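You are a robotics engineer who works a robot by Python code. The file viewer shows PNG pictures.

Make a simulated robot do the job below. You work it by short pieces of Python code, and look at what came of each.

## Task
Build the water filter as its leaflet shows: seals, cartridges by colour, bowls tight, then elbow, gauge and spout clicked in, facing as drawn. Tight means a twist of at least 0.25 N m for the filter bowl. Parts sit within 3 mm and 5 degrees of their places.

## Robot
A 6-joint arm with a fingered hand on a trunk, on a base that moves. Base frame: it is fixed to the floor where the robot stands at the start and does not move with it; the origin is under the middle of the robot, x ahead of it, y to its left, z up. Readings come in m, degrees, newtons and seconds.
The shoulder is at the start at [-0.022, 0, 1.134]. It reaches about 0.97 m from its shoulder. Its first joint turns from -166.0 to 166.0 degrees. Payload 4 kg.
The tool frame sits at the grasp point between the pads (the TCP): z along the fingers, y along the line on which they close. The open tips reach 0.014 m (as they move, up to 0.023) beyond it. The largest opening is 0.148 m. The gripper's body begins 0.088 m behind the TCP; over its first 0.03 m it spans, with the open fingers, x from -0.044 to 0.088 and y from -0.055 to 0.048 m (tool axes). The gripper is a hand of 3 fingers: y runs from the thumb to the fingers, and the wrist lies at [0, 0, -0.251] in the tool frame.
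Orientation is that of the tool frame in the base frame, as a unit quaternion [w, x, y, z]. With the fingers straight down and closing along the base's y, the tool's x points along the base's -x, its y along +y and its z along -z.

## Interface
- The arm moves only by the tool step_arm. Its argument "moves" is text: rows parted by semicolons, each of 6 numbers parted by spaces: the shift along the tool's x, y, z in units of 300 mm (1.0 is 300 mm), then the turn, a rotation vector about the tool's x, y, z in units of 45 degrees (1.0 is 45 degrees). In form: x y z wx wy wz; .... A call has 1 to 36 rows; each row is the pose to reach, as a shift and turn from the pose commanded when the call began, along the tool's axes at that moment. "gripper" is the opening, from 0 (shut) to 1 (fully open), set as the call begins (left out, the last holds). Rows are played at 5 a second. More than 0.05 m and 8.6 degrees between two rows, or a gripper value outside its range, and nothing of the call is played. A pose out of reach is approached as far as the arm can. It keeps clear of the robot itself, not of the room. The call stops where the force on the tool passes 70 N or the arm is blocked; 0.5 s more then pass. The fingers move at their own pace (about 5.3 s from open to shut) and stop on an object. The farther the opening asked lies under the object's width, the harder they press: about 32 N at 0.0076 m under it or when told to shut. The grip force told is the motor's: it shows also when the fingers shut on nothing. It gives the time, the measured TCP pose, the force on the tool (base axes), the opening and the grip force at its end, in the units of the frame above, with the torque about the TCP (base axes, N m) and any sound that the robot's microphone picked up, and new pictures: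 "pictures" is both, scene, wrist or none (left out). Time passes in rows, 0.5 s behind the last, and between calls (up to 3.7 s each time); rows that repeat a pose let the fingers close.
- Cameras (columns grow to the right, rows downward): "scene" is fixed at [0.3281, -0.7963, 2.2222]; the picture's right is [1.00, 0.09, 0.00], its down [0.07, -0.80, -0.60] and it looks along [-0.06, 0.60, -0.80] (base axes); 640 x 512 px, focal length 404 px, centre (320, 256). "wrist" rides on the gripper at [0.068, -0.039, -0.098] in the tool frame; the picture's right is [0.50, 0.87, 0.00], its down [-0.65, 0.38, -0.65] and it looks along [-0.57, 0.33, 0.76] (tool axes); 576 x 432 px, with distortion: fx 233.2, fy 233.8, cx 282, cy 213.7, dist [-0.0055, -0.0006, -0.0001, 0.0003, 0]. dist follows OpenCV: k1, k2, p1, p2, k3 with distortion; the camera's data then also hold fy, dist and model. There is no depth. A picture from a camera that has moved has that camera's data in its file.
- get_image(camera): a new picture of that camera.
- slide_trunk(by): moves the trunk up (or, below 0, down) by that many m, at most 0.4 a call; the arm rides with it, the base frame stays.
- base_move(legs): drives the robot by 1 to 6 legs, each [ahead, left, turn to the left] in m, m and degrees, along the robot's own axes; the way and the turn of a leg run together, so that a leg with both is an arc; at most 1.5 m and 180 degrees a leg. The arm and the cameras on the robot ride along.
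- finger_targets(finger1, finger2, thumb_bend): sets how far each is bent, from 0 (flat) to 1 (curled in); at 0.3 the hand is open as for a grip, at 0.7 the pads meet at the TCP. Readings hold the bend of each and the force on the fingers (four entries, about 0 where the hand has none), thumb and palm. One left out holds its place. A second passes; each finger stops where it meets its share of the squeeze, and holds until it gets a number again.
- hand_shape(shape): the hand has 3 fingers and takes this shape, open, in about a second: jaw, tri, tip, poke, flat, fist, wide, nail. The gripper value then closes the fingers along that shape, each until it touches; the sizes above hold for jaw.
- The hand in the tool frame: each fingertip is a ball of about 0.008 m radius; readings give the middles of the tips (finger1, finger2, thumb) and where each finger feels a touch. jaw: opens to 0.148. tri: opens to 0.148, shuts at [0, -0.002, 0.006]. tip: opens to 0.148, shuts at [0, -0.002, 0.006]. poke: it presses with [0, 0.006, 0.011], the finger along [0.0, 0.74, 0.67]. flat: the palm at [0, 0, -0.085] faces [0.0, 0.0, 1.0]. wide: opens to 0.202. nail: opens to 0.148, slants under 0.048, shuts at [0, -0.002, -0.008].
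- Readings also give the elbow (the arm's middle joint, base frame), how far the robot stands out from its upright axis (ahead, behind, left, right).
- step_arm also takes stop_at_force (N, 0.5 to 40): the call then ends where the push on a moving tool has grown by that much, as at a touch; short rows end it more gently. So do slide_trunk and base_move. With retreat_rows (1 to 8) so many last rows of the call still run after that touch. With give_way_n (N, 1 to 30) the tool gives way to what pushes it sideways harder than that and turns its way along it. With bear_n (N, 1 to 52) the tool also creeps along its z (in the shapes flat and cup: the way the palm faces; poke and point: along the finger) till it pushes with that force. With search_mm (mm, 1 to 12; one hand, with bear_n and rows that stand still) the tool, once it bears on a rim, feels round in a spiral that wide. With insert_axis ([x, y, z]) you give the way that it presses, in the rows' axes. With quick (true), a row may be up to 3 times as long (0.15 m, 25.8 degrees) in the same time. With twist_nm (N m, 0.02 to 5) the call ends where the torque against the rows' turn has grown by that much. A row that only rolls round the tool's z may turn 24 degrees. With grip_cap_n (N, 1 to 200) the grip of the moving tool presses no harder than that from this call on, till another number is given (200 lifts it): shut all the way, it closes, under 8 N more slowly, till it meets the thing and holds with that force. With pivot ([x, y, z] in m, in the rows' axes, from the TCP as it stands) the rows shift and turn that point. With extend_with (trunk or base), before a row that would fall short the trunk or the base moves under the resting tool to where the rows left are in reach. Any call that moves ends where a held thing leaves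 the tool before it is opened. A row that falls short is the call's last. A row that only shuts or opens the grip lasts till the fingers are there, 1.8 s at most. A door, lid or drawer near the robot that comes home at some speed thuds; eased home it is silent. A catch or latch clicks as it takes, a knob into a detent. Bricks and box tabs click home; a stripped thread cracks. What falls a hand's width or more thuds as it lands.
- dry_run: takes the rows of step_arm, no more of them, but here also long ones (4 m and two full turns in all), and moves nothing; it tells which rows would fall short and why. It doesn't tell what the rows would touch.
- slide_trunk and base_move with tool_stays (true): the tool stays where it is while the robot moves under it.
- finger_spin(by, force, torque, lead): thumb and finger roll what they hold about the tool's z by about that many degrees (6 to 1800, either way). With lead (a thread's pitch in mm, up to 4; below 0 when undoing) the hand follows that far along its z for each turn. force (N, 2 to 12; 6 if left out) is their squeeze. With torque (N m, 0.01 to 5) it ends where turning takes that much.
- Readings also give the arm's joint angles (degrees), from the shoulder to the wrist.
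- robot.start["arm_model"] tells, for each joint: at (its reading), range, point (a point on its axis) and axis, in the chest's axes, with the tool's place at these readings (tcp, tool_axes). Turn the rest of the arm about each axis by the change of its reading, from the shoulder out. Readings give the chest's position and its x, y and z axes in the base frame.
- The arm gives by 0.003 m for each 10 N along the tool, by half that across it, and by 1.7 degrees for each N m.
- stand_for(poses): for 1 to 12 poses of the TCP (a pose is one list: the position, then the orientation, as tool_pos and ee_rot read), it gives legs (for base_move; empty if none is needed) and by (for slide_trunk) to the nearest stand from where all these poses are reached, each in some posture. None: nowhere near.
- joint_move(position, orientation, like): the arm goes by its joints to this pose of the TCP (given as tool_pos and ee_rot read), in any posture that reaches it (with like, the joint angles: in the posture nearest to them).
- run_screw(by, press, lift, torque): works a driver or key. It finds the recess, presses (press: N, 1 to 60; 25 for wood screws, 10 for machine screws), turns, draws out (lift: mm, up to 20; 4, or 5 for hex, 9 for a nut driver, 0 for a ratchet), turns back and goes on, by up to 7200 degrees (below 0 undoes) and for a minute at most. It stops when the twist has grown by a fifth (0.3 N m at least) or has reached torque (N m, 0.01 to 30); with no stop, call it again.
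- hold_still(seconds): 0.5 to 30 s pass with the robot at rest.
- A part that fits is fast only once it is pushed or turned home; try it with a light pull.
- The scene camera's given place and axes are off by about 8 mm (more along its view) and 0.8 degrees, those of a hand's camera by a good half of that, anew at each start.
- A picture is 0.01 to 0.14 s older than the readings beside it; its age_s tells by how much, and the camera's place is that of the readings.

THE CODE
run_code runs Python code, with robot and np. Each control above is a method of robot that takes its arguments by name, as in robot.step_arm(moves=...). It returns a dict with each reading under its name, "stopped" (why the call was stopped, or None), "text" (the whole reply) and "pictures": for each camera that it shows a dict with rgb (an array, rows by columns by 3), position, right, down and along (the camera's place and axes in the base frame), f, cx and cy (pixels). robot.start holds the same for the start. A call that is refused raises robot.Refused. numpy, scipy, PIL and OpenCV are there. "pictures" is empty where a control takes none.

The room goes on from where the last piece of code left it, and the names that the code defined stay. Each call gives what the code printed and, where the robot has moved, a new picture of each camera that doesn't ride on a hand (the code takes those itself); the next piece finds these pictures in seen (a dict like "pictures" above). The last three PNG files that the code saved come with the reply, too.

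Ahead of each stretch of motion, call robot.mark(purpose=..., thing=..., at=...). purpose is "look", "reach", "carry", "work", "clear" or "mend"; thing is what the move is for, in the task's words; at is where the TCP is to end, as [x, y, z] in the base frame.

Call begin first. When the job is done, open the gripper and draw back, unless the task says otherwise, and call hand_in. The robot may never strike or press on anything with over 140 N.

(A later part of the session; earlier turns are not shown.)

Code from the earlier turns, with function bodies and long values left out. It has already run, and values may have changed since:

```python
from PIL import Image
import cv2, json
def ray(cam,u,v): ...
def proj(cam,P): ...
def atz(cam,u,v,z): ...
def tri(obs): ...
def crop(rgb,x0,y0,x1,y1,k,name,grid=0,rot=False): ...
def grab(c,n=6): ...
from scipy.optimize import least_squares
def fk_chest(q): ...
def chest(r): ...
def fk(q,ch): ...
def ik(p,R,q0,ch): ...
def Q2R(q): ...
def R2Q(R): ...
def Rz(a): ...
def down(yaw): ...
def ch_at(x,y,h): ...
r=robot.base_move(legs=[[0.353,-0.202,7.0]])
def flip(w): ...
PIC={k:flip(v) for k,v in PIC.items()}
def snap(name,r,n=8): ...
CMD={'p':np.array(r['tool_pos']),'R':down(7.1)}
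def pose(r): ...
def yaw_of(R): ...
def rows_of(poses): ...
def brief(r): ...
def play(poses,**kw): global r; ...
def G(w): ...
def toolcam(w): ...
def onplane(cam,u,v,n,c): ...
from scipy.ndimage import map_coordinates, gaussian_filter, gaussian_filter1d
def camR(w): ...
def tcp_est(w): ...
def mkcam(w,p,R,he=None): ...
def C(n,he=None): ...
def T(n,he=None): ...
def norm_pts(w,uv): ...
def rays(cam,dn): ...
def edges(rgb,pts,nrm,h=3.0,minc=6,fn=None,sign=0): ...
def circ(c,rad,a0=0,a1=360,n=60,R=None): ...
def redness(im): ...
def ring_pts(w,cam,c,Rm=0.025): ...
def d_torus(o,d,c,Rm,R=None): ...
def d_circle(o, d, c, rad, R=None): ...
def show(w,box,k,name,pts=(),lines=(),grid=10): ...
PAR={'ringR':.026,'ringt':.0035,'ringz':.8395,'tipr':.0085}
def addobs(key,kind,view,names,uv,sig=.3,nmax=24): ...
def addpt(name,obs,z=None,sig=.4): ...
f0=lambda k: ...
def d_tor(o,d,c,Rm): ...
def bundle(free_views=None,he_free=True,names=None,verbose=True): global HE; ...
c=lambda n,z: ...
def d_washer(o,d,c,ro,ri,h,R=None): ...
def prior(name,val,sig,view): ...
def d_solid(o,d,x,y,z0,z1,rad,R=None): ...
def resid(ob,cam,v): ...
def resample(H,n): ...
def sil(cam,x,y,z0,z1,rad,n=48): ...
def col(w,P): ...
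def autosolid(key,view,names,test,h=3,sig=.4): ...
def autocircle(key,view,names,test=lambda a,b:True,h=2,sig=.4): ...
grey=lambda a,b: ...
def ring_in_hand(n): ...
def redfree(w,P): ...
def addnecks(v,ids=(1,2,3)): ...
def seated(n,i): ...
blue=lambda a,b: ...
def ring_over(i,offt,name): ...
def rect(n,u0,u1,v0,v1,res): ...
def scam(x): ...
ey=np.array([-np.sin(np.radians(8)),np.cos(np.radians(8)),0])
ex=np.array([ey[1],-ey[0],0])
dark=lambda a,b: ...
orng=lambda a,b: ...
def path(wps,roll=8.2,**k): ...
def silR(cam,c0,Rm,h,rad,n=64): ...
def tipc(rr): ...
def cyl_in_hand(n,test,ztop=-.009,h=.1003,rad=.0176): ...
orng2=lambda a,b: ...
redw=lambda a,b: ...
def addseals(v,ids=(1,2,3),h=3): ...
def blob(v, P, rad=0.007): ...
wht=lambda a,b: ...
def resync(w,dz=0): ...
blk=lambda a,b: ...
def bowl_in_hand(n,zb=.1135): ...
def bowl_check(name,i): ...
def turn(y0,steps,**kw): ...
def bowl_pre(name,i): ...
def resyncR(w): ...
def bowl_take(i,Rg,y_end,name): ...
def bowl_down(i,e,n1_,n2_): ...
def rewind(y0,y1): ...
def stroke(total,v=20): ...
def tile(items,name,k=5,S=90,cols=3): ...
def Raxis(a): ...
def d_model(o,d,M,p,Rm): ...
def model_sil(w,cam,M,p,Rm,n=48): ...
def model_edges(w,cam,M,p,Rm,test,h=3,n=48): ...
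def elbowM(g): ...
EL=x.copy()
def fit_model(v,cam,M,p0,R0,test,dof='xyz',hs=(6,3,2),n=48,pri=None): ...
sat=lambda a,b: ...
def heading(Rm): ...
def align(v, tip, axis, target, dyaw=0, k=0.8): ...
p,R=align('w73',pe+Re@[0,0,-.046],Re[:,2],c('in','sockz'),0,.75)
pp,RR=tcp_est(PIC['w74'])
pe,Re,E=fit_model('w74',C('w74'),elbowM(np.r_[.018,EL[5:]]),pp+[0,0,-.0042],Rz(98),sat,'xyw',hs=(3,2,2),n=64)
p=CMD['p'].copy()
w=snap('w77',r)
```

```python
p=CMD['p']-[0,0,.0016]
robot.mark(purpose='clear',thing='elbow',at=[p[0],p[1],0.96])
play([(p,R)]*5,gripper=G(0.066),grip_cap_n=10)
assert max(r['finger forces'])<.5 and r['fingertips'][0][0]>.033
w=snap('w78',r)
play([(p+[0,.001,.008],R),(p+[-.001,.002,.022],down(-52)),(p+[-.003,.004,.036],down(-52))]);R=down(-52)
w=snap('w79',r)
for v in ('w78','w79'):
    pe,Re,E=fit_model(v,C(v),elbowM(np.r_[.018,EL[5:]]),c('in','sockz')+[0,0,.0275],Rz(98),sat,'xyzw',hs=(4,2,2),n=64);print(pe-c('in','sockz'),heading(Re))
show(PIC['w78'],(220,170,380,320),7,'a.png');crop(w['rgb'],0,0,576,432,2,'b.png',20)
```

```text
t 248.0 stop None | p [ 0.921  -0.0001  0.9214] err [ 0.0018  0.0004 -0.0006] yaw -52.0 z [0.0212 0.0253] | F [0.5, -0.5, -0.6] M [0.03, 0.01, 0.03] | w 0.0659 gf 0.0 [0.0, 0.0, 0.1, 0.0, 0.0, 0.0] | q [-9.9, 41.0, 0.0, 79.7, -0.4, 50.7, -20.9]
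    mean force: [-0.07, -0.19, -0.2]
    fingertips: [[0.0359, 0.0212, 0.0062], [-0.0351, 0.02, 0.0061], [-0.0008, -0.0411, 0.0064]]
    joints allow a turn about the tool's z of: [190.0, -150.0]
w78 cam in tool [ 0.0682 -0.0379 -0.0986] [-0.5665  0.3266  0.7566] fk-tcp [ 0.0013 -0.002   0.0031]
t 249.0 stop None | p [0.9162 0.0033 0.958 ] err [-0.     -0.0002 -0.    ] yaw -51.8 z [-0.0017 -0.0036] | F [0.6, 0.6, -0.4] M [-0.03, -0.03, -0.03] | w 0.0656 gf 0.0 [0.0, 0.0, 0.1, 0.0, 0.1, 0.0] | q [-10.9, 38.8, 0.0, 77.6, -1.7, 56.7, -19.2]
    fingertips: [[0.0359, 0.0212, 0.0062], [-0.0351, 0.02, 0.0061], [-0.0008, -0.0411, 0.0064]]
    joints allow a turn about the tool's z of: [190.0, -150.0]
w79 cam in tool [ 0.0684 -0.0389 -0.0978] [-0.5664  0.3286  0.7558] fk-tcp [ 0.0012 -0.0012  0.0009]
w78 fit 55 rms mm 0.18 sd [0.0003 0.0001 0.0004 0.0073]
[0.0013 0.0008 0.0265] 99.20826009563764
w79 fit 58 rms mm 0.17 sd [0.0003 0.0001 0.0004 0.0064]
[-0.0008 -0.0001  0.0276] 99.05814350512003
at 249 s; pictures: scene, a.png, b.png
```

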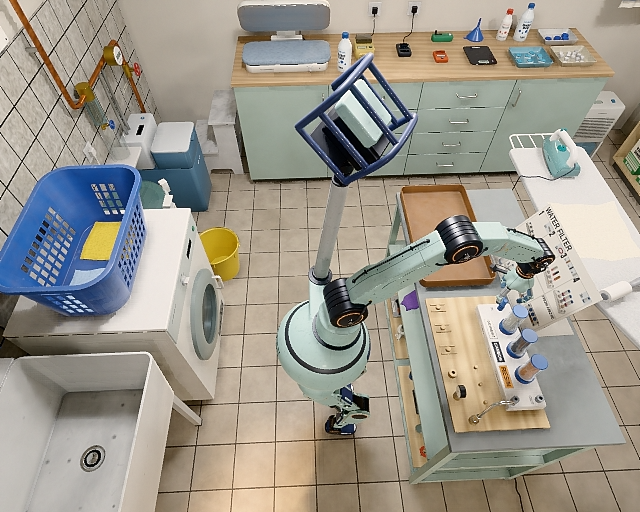

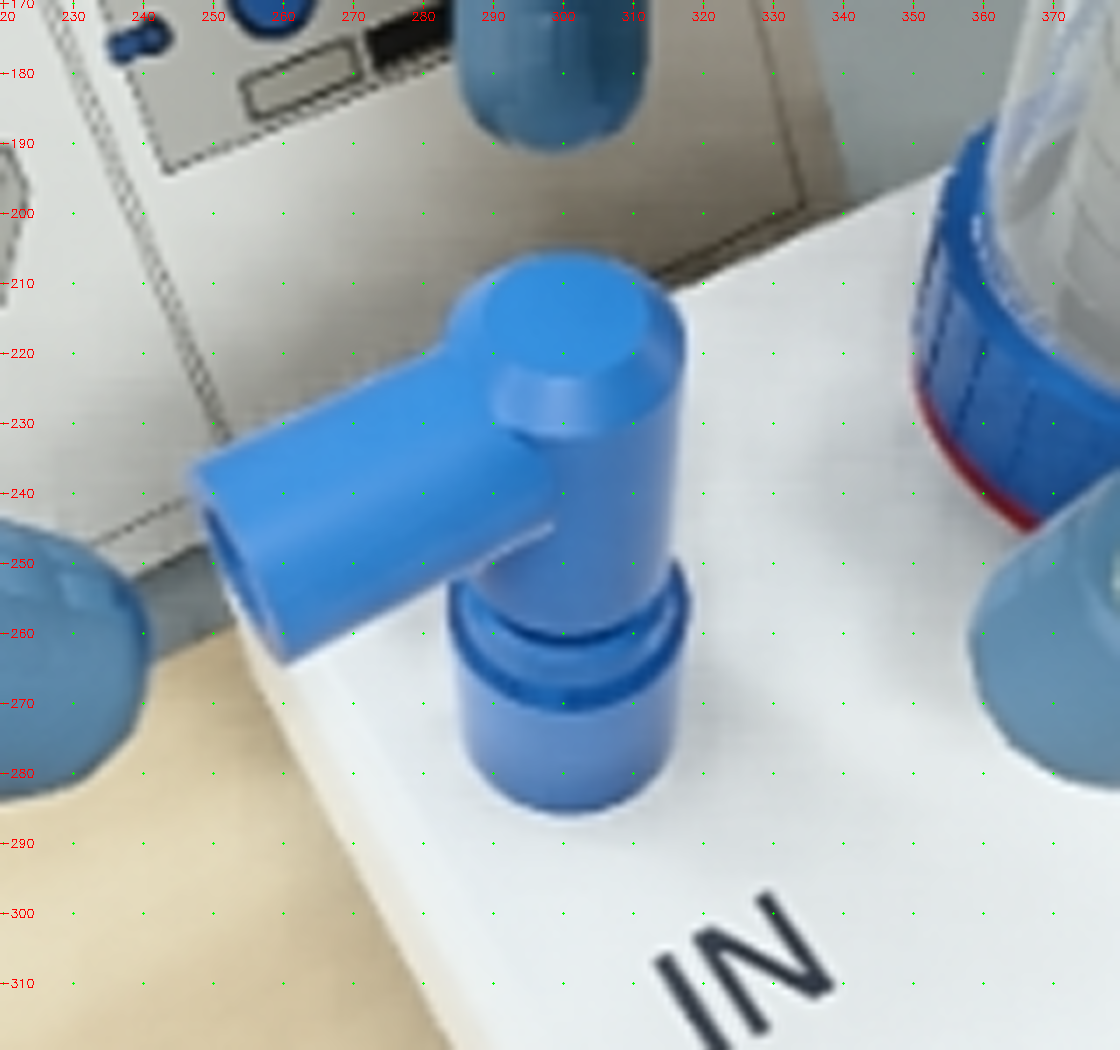

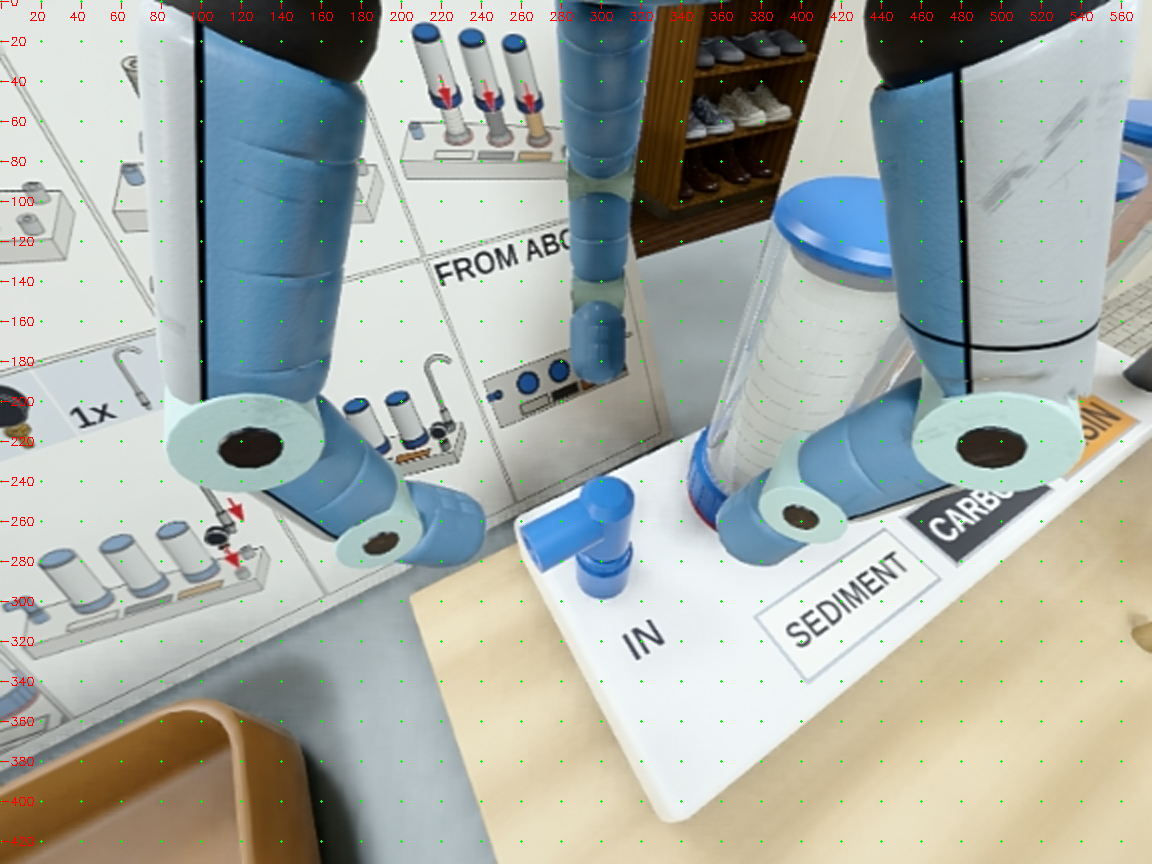

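```python
import scipy.sparse as sps, scipy.sparse.linalg as spl
# leaflet plane: heading of the board, leaning back
eu=np.array([np.sin(np.radians(8)),-np.cos(np.radians(8)),0]);ev=np.r_[np.sin(np.radians(27))*ex[:2],np.cos(np.radians(27))];L0=np.array([1.0465,-0.0581,0.8875])
def rgrid(n,U,V):
    P=L0+U[...,None]*eu+V[...,None]*ev;uv=proj(C(n),P.reshape(-1,3)).reshape(*U.shape,2).astype(np.float32)
    return cv2.remap(PIC[n]['rgb'],uv[...,0],uv[...,1],cv2.INTER_CUBIC)
res=.0002;u0,u1,v0,v1=-.042,.014,-.036,.008
U,V=np.meshgrid(np.arange(u0,u1,res),np.arange(v1,v0,-res))
vs=['w62','w64','w66','w61','w63','w65','w67','w60','w18','w19','w32','w34','w13','w14','w15','w56','w57','w53','w52','w20']
ims=[]
for v in vs:
    im=rgrid(v,U,V).copy();cv2.putText(im,v,(5,210),0,.5,(255,0,0),1);ims.append(im)
Image.fromarray(np.vstack([np.hstack(ims[i:i+5]) for i in range(0,20,5)])).save('a.png')
cam=C('w68')
for nm,cs in {'SED':[(246.5,366),(350,361),(356.5,406),(245,412)],'CARB':[(363,360.5),(461,356),(478.5,399.5),(371.5,405.5)]}.items():
    P=np.array([atz(cam,*uv,PAR['topz']) for uv in cs])-c('n2','topz');print(nm,(P@ex).round(4),(P@ey).round(4))
print('G',(c('g','sockz')-c('n2','topz'))@ex,(c('g','sockz')-c('n2','topz'))@ey,'OUT',(c('out','sockz')-c('n2','topz'))@ex,(c('out','sockz')-c('n2','topz'))@ey)
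```

```text
SED [-0.0449 -0.0448 -0.072  -0.0721] [0.1279 0.0481 0.0489 0.1265]
CARB [-0.0449 -0.0452 -0.0724 -0.0722] [ 0.0379 -0.0401 -0.0389  0.0383]
G -0.05819263997216041 -0.16760516309428 OUT 0.021738756353849382 -0.1675016046454049
at 249 s; pictures: a.png
```

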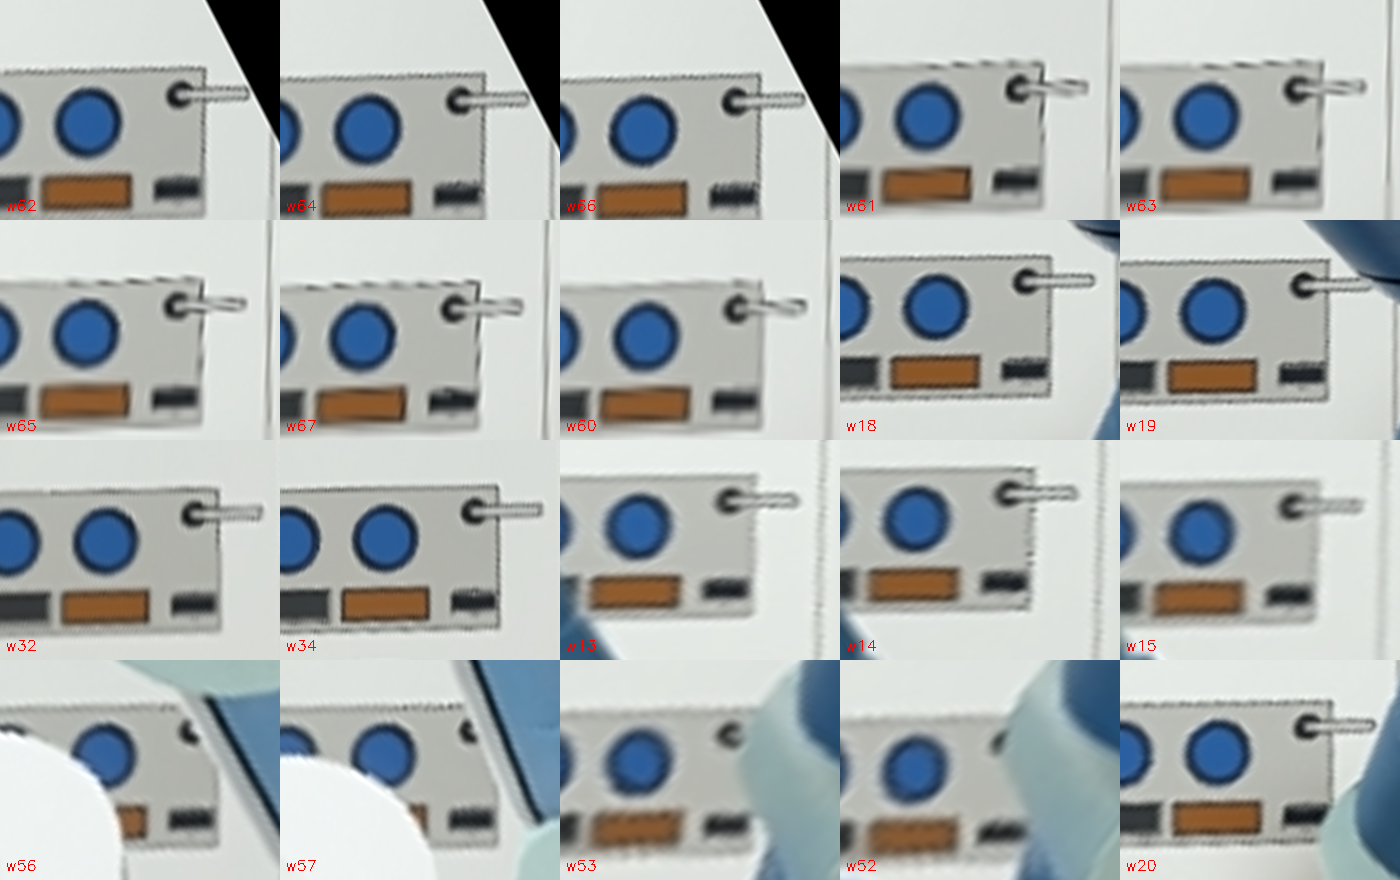

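```python
from scipy.interpolate import griddata
res=.0001;u0,u1,v0,v1=-.056,.004,-.040,-.002
U,V=np.meshgrid(np.arange(u0,u1,res),np.arange(v1,v0,-res));nl=np.cross(eu,ev)
def gr(im): return cv2.GaussianBlur(im.astype(np.float32).mean(2),(0,0),3)
ref=gr(rgrid('w18',U,V));SAM=[]
for v in ['w18','w19','w20','w32','w33','w34','w62','w64','w66']:
    im=gr(rgrid(v,U,V));sh,_=cv2.phaseCorrelate(ref-ref.mean(),im-im.mean(),cv2.createHanningWindow(ref.shape[::-1],cv2.CV_32F))
    Wm=np.array([[1,0,sh[0]],[0,1,sh[1]]],np.float32);mk=np.ones(im.shape,np.uint8)
    if v=='w20': mk[130:,535:]=0
    if v=='w19': mk[:90,560:]=0
    try: cc,Wm=cv2.findTransformECC(ref,im,Wm,cv2.MOTION_AFFINE,(3,200,1e-7),mk,5)
    except Exception as ex_: print(v,'fail');continue
    cam=C(v);cs=proj(cam,[L0+a*eu+b*ev for a in (u0-.005,u1+.005) for b in (v0-.005,v1+.005)]);x0,y0=np.maximum(cs.min(0).astype(int),0);x1,y1=np.minimum(cs.max(0).astype(int),[575,431])
    X,Yy=np.meshgrid(np.arange(x0,x1+1),np.arange(y0,y1+1));o,d=rays(cam,norm_pts(PIC[v],np.c_[X.ravel(),Yy.ravel()]));P=o+d*(((L0-o)@nl)/(d@nl))[:,None]-L0
    q=np.c_[(P@eu-u0)/res,(v1-P@ev)/res];q=(q-Wm[:,2])@np.linalg.inv(Wm[:,:2]).T;val=PIC[v]['rgb'][Yy.ravel(),X.ravel()].astype(float)
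    k=(np.abs(q[:,0]-470)<30)&(np.abs(q[:,1]-190)<25);val*=180/val[k].mean(0);print(v,round(cc,3))
    if cc>.97: SAM.append((v,q,val))
q=np.vstack([s_[1] for s_ in SAM]);val=np.vstack([s_[2] for s_ in SAM])
acc=np.zeros(U.shape+(4,));k=(q[:,0]>0)&(q[:,0]<U.shape[1]-1)&(q[:,1]>0)&(q[:,1]<U.shape[0]-1);qi=np.round(q[k]).astype(int)
np.add.at(acc,(qi[:,1],qi[:,0]),np.c_[val[k],np.ones(k.sum())]);a1=gaussian_filter(acc,(.9,3,0))+1e-3*gaussian_filter(acc,(3,3,0));SR=np.clip(a1[...,:3]/(a1[...,3:]+1e-9),0,255).astype(np.uint8)
crop(SR,0,0,600,380,2,'a.png',50);crop(SR,400,220,580,340,7,'b.png',20);crop(SR,30,220,260,345,6,'c.png',20)
```

```text
w18 1.0
w19 0.998
w20 0.988
w32 0.994
w33 0.994
w34 0.991
w62 0.461
w64 fail
w66 fail
at 249 s; pictures: a.png, b.png, c.png
```

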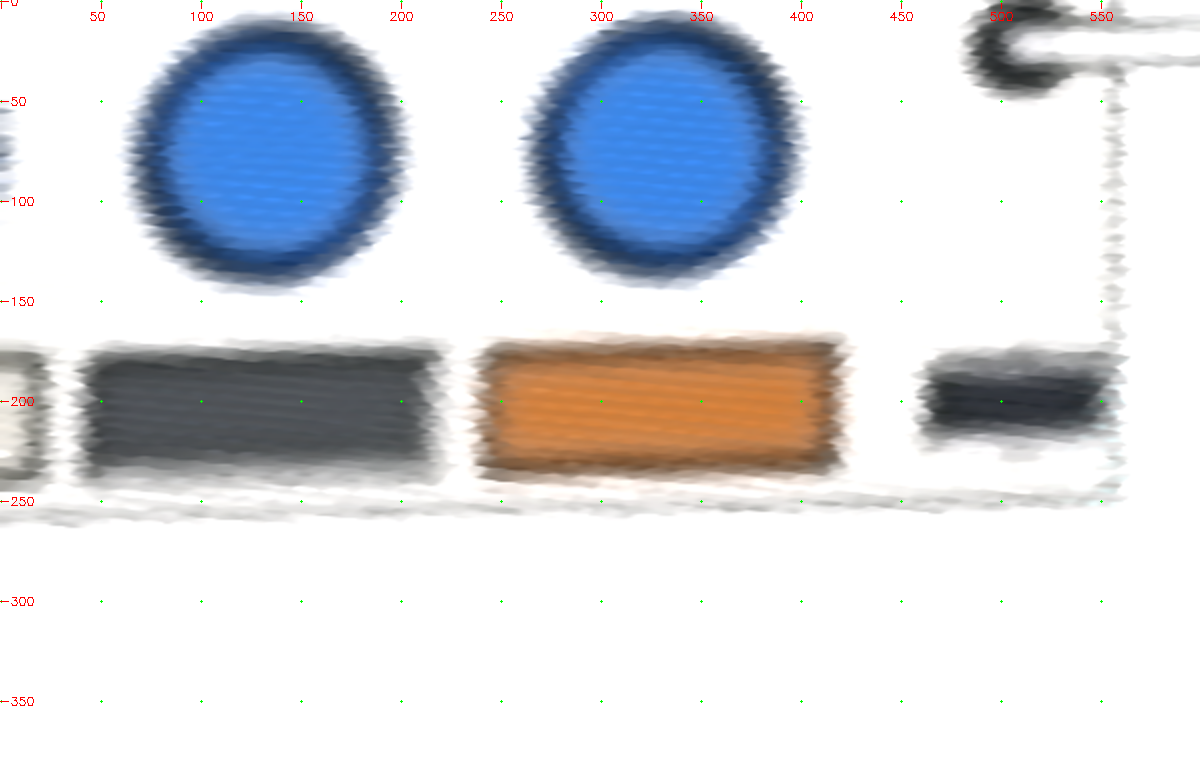

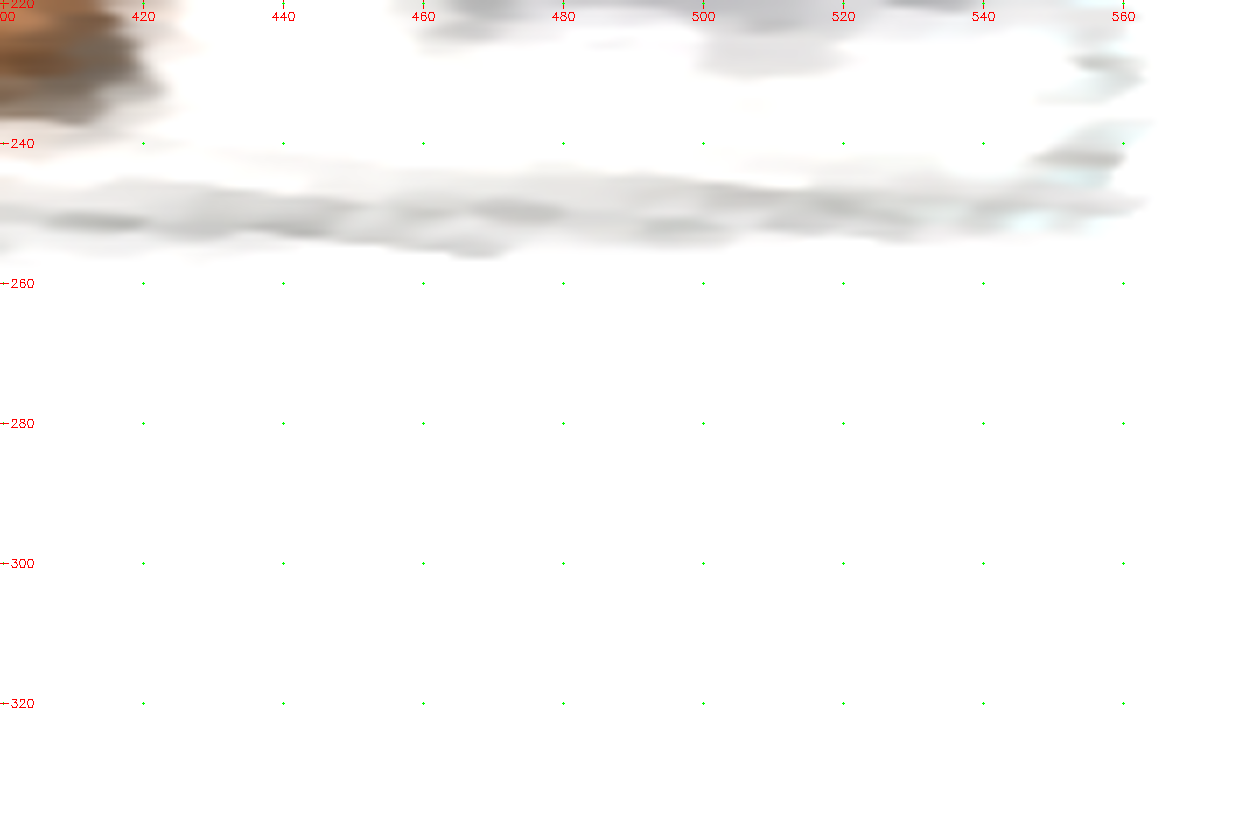

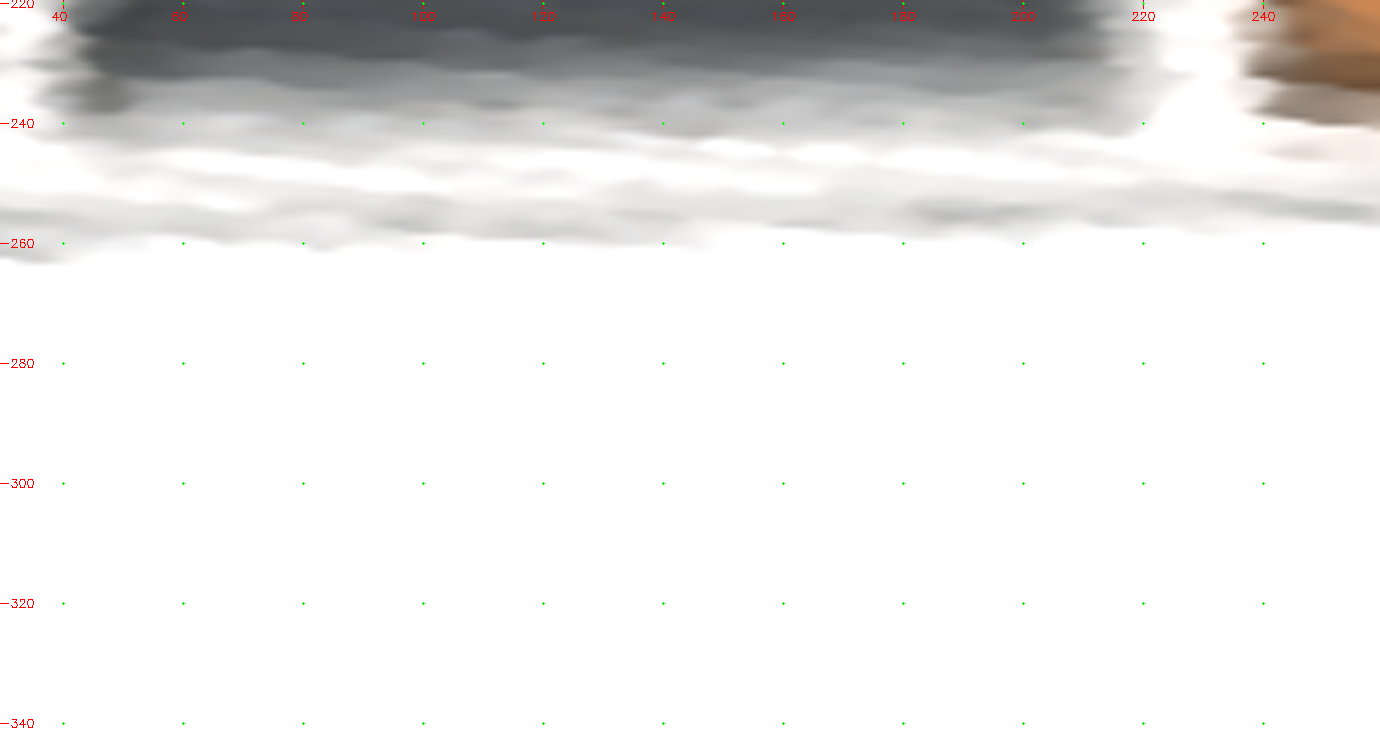

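```python
im=np.full((900,1300,3),255,np.uint8);cols=[(255,0,0),(0,150,0),(0,0,255),(200,120,0),(200,120,0),(150,0,150)]
for j,(xa,xb) in enumerate([(470,545),(60,200),(260,400)]):
    for (v,q,val),cl in zip(SAM,cols):
        g_=val.mean(1);k=(np.abs(q[:,0]-470)<40)&(np.abs(q[:,1]-130)<20);g_=g_/g_[k].mean()
        k=(q[:,0]>xa)&(q[:,0]<xb);yy=q[k,1]+(q[k,0]-500)*.0165
        for a_,b_,x_ in zip(yy,g_[k],q[k,0]):
            if 150<a_<275: cv2.circle(im,(int((a_-150)*10),int(j*300+290-b_*220)),3 if (j or abs(x_-507)>15) else 5,cl,-1 if (j or abs(x_-507)>15) else 1)
for t in range(150,280,10): cv2.line(im,((t-150)*10,0),((t-150)*10,900),(200,200,200),1);cv2.putText(im,str(t),((t-150)*10,15),0,.5,(0,0,0),1)
Image.fromarray(im).save('a.png')
crop(np.hstack([PIC['w31']['rgb'][385:432,440:480],PIC['w30']['rgb'][385:432,402:442],PIC['w27']['rgb'][265:312,460:500]]),0,0,120,47,11,'b.png')
crop(PIC['w71']['rgb'],360,135,450,235,11,'c.png',10)
```

```text
at 249 s; pictures: a.png, b.png, c.png
```

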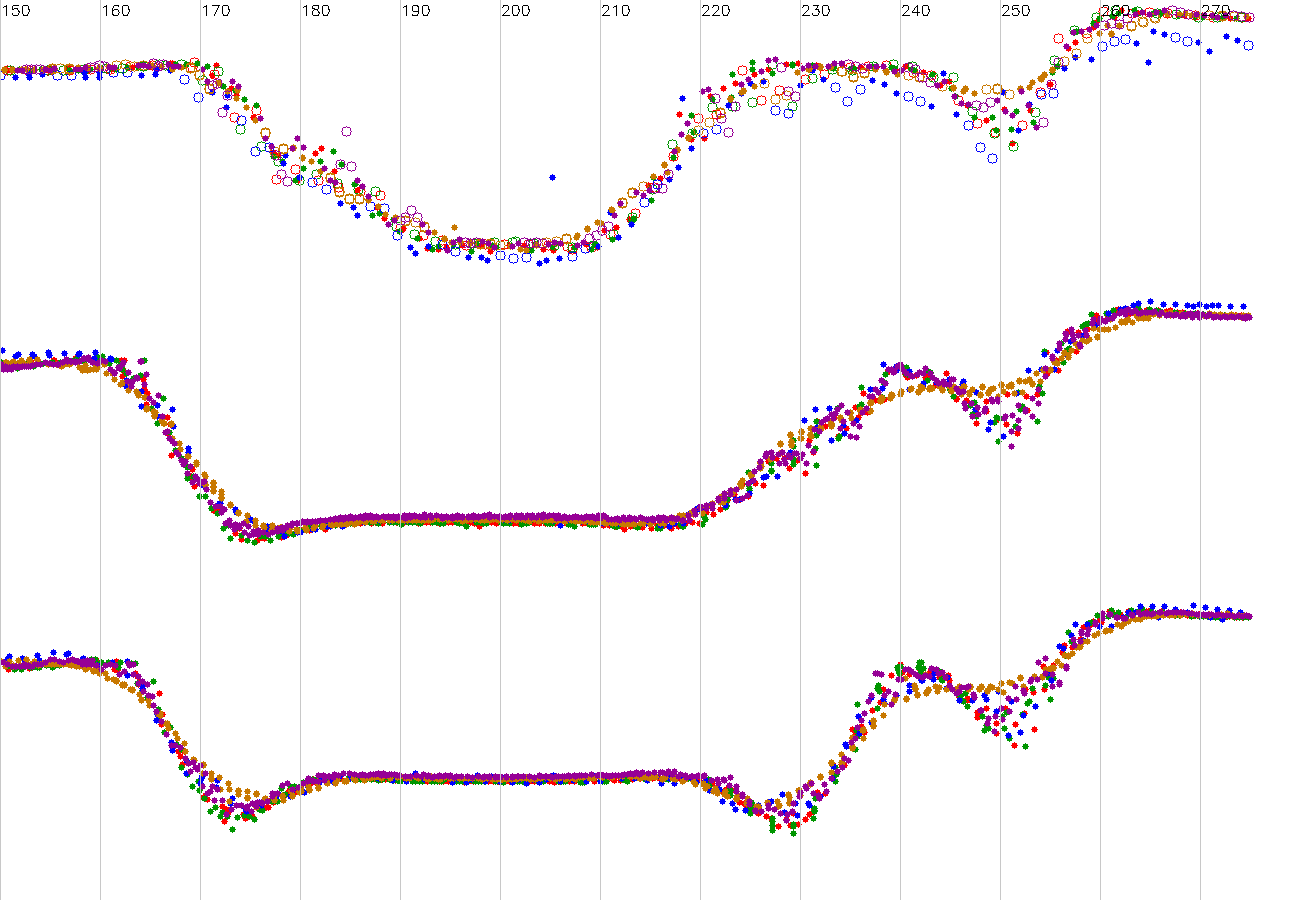

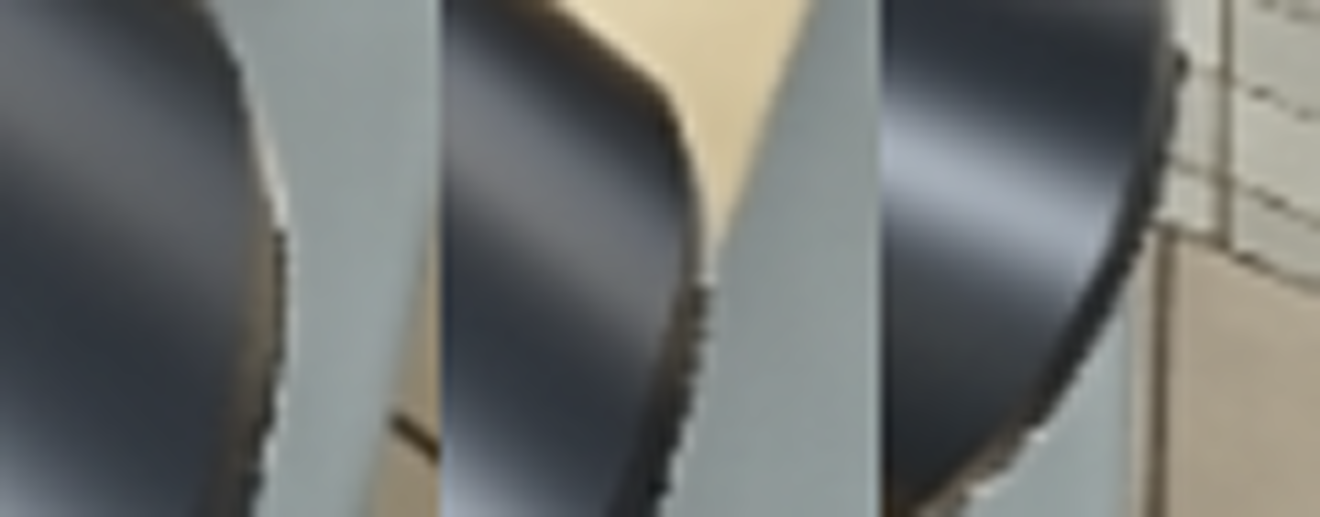

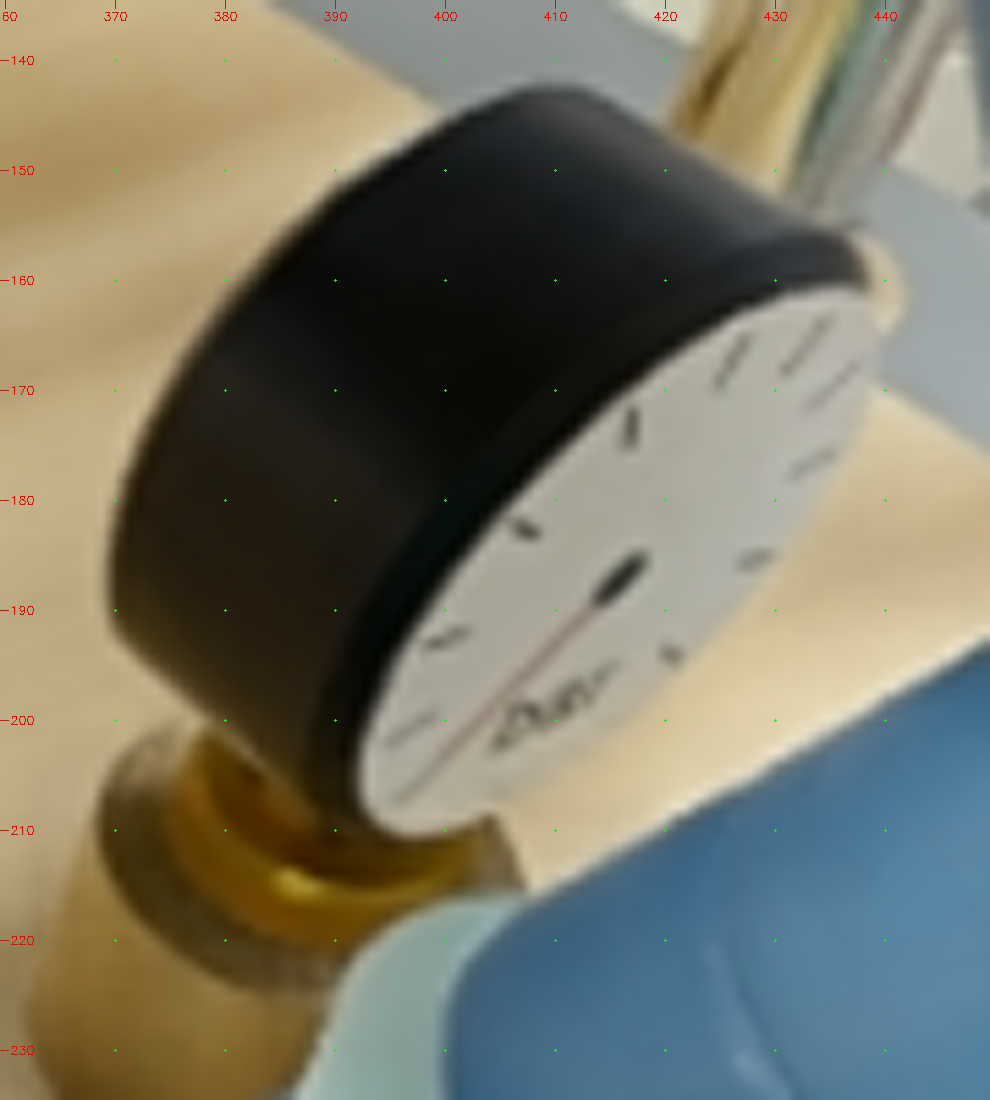

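```python
# gauge: origin at the case's middle, dial towards +x
def gaugeM(g): return [((-g[0]/2,0,0),(1,0,0),g[0],g[1]-g[2]),((-g[0]/2+g[2],0,0),(1,0,0),g[0]-2*g[2],g[1])]
gp,_=tri([(C('w2'),405.5,345),(C('w26'),427,301),(C('w71'),403.5,176.5),(C('w41'),540,278)]);print(gp,_)
gdark=lambda a,b:(a.mean(1)<115)&(a[:,0]-a[:,2]<25)&(b.mean(1)>a.mean(1)+45)&(b[:,2]<b[:,0]+25)
x=np.r_[gp,188,.02,.02];vs=['w2','w26','w27','w30','w31','w41','w45','w70','w71']
for hh in (4,3,2):
    Es={v:model_edges(PIC[v],C(v),gaugeM([*x[4:6],.002]),x[:3],Rz(x[3]),gdark,hh) for v in vs}
    rs=[rays(C(v),norm_pts(PIC[v],Es[v])) for v in vs if len(Es[v])]
    def f(z): 
        sh=z[6:].reshape(-1,3)
        return np.concatenate([d_model(o+s_,d,gaugeM([*z[4:6],.002]),z[:3],Rz(z[3]))/.0003 for (o,d),s_ in zip(rs,sh)]+[sh.ravel()/.0005])
    q=least_squares(f,np.r_[x,np.zeros(3*len(rs))],loss='soft_l1',x_scale=np.r_[[1e-3]*3,1,[1e-3]*(2+3*len(rs))]);x=q.x[:6]
print(x,np.std(q.fun),{v:len(e) for v,e in Es.items()});GA=x.copy();GM=gaugeM([*x[4:6],.002])
show(PIC['w71'],(355,130,450,250),8,'a.png',[Es['w71'],model_sil(PIC['w71'],C('w71'),GM,x[:3],Rz(x[3]))[0]])
d_=np.array([.784,-.4068])-GA[:2];print('spout',np.linalg.norm(d_),np.degrees(np.arctan2(d_[1],d_[0])));d_=np.array([.8439,-.3996])-c('g','sockz')[:2];print('spout tip from G',np.linalg.norm(d_),np.degrees(np.arctan2(d_[1],d_[0])))
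```

```text
[ 0.7393 -0.3315  0.8863] [0.002, 0.0004, 0.0007, 0.0022]
[  0.7399  -0.3314   0.8868 188.4109   0.0184   0.0195] 0.9422065565438655 {'w2': 26, 'w26': 25, 'w27': 27, 'w30': 13, 'w31': 5, 'w41': 16, 'w45': 11, 'w70': 21, 'w71': 4}
spout 0.08733073889826427 -59.696194889484
spout tip from G 0.08802647693827603 -138.6839984262814
at 249 s; pictures: a.png
```

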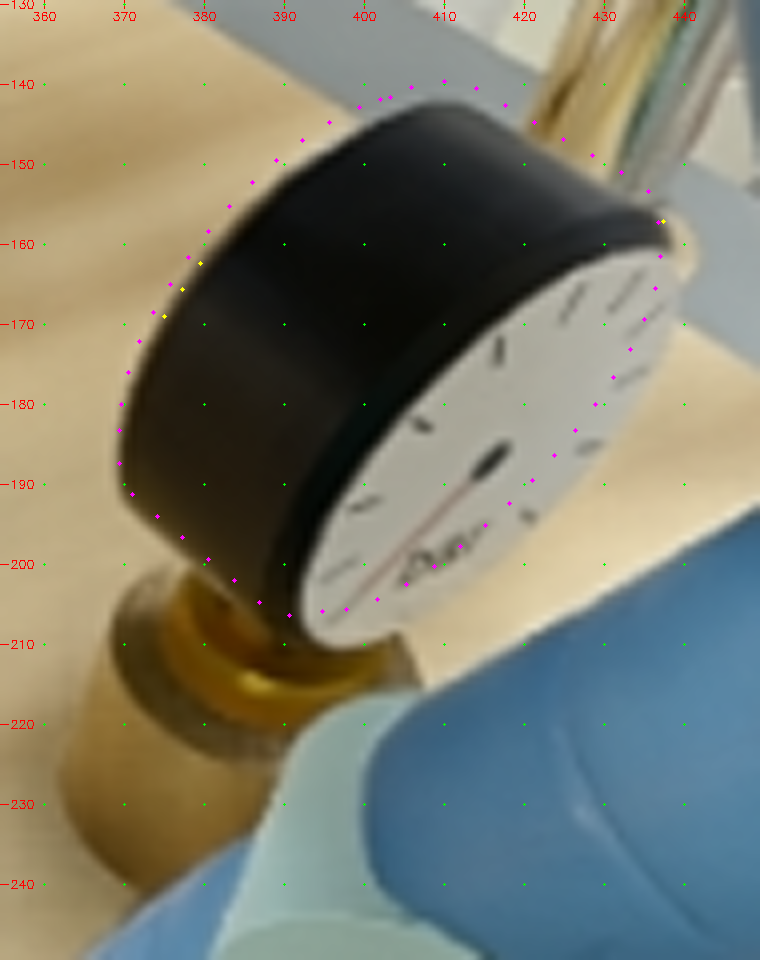

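```python
hub,_=tri([(C('w2'),395.8,354.7),(C('w71'),416,187.3),(C('w1'),251.3,204.6),(C('w0'),575-188.5,431-302.2)]);print(hub,_)
x=np.r_[hub+.0103*ex,188,.02,.02]
for hh in (5,4,3,2):
    Es={v:model_edges(PIC[v],C(v),gaugeM([*x[4:6],.002]),x[:3],Rz(x[3]),gdark,hh) for v in vs}
    rs=[rays(C(v),norm_pts(PIC[v],Es[v])) for v in vs if len(Es[v])]
    q=least_squares(f,np.r_[x,np.zeros(3*len(rs))],loss='soft_l1',x_scale=np.r_[[1e-3]*3,1,[1e-3]*(2+3*len(rs))]);x=q.x[:6]
print(x,np.std(q.fun),{v:len(e) for v,e in Es.items()});GA=x.copy();GM=gaugeM([*x[4:6],.002])
show(PIC['w71'],(355,130,450,250),8,'a.png',[Es['w71'],model_sil(PIC['w71'],C('w71'),GM,x[:3],Rz(x[3]))[0]])
```

```text
[ 0.7296 -0.3335  0.8849] [0.0003, 0.0008, 0.0007, 0.0003]
[  0.7399  -0.3314   0.8868 188.5201   0.0183   0.0195] 1.0140686038305256 {'w2': 26, 'w26': 26, 'w27': 27, 'w30': 13, 'w31': 6, 'w41': 16, 'w45': 12, 'w70': 20, 'w71': 6}
at 249 s; pictures: a.png
```

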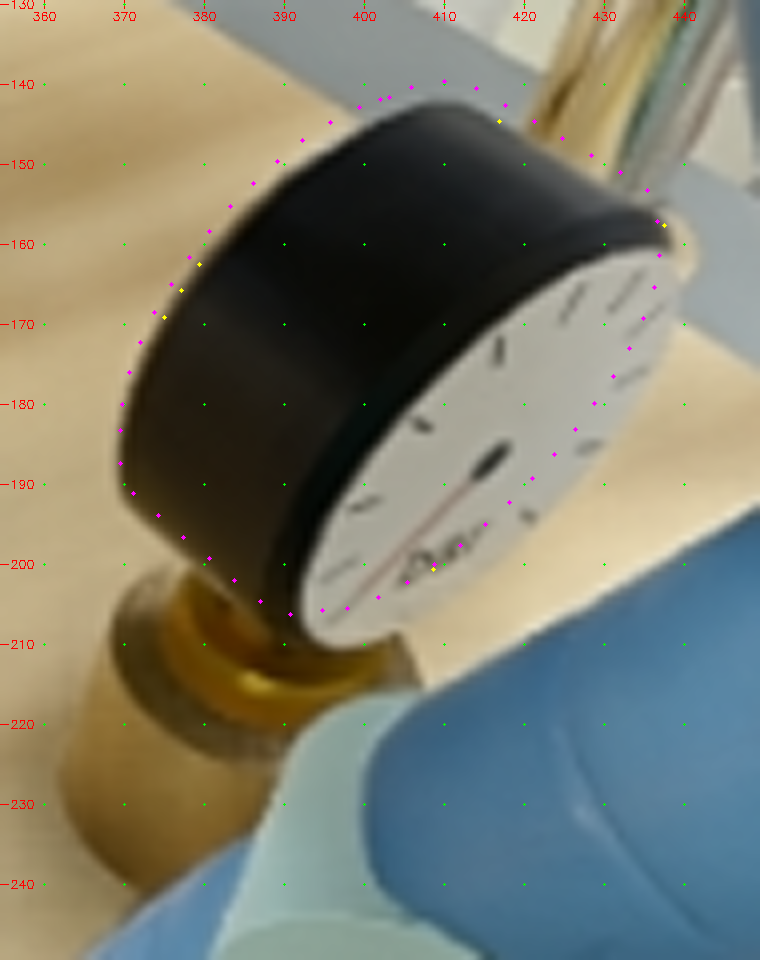

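```python
resync(PIC['w79']);x,y=.7396,-.332;R=down(-22)
robot.mark(purpose='reach',thing='gauge',at=[x,y,0.891])
play(path([([.89,.016,.985],down(-52)),([.83,.0,.99],down(-48)),([.77,-.12,.985],down(-38)),([x-.003,y+.02,0.965],down(-23)),([x,y,0.93],R)],step=0.036,blend=0.02),gripper=G(0.056))
w=snap('w80',r);crop(w['rgb'],0,0,576,432,2,'a.png',20);crop(w['rgb'],240,200,360,320,8,'b.png',10)
```

```text
resync [-0.0003 -0.0003  0.0006]
t 252.5 stop None | p [ 0.7403 -0.3322  0.9301] err [ 0.0007 -0.0002  0.0001] yaw -22.1 z [-0.0004 -0.002 ] | F [0.3, 0.0, -0.3] M [-0.03, -0.01, -0.03] | w 0.0562 gf 0.2 [0.1, 0.0, 0.0, 0.0, 0.0, 0.0] | q [28.4, 20.9, 0.0, 119.6, 6.0, 33.2, -94.1]
    fingertips: [[0.0315, 0.0189, 0.0063], [-0.031, 0.018, 0.0055], [0.0002, -0.0364, 0.006]]
    joints allow a turn about the tool's z of: [260.0, -80.0]
w80 cam in tool [ 0.0686 -0.0397 -0.0969] [-0.5659  0.3282  0.7564] fk-tcp [ 0.001  -0.0013  0.0009]
at 252 s; pictures: scene, a.png, b.png
```

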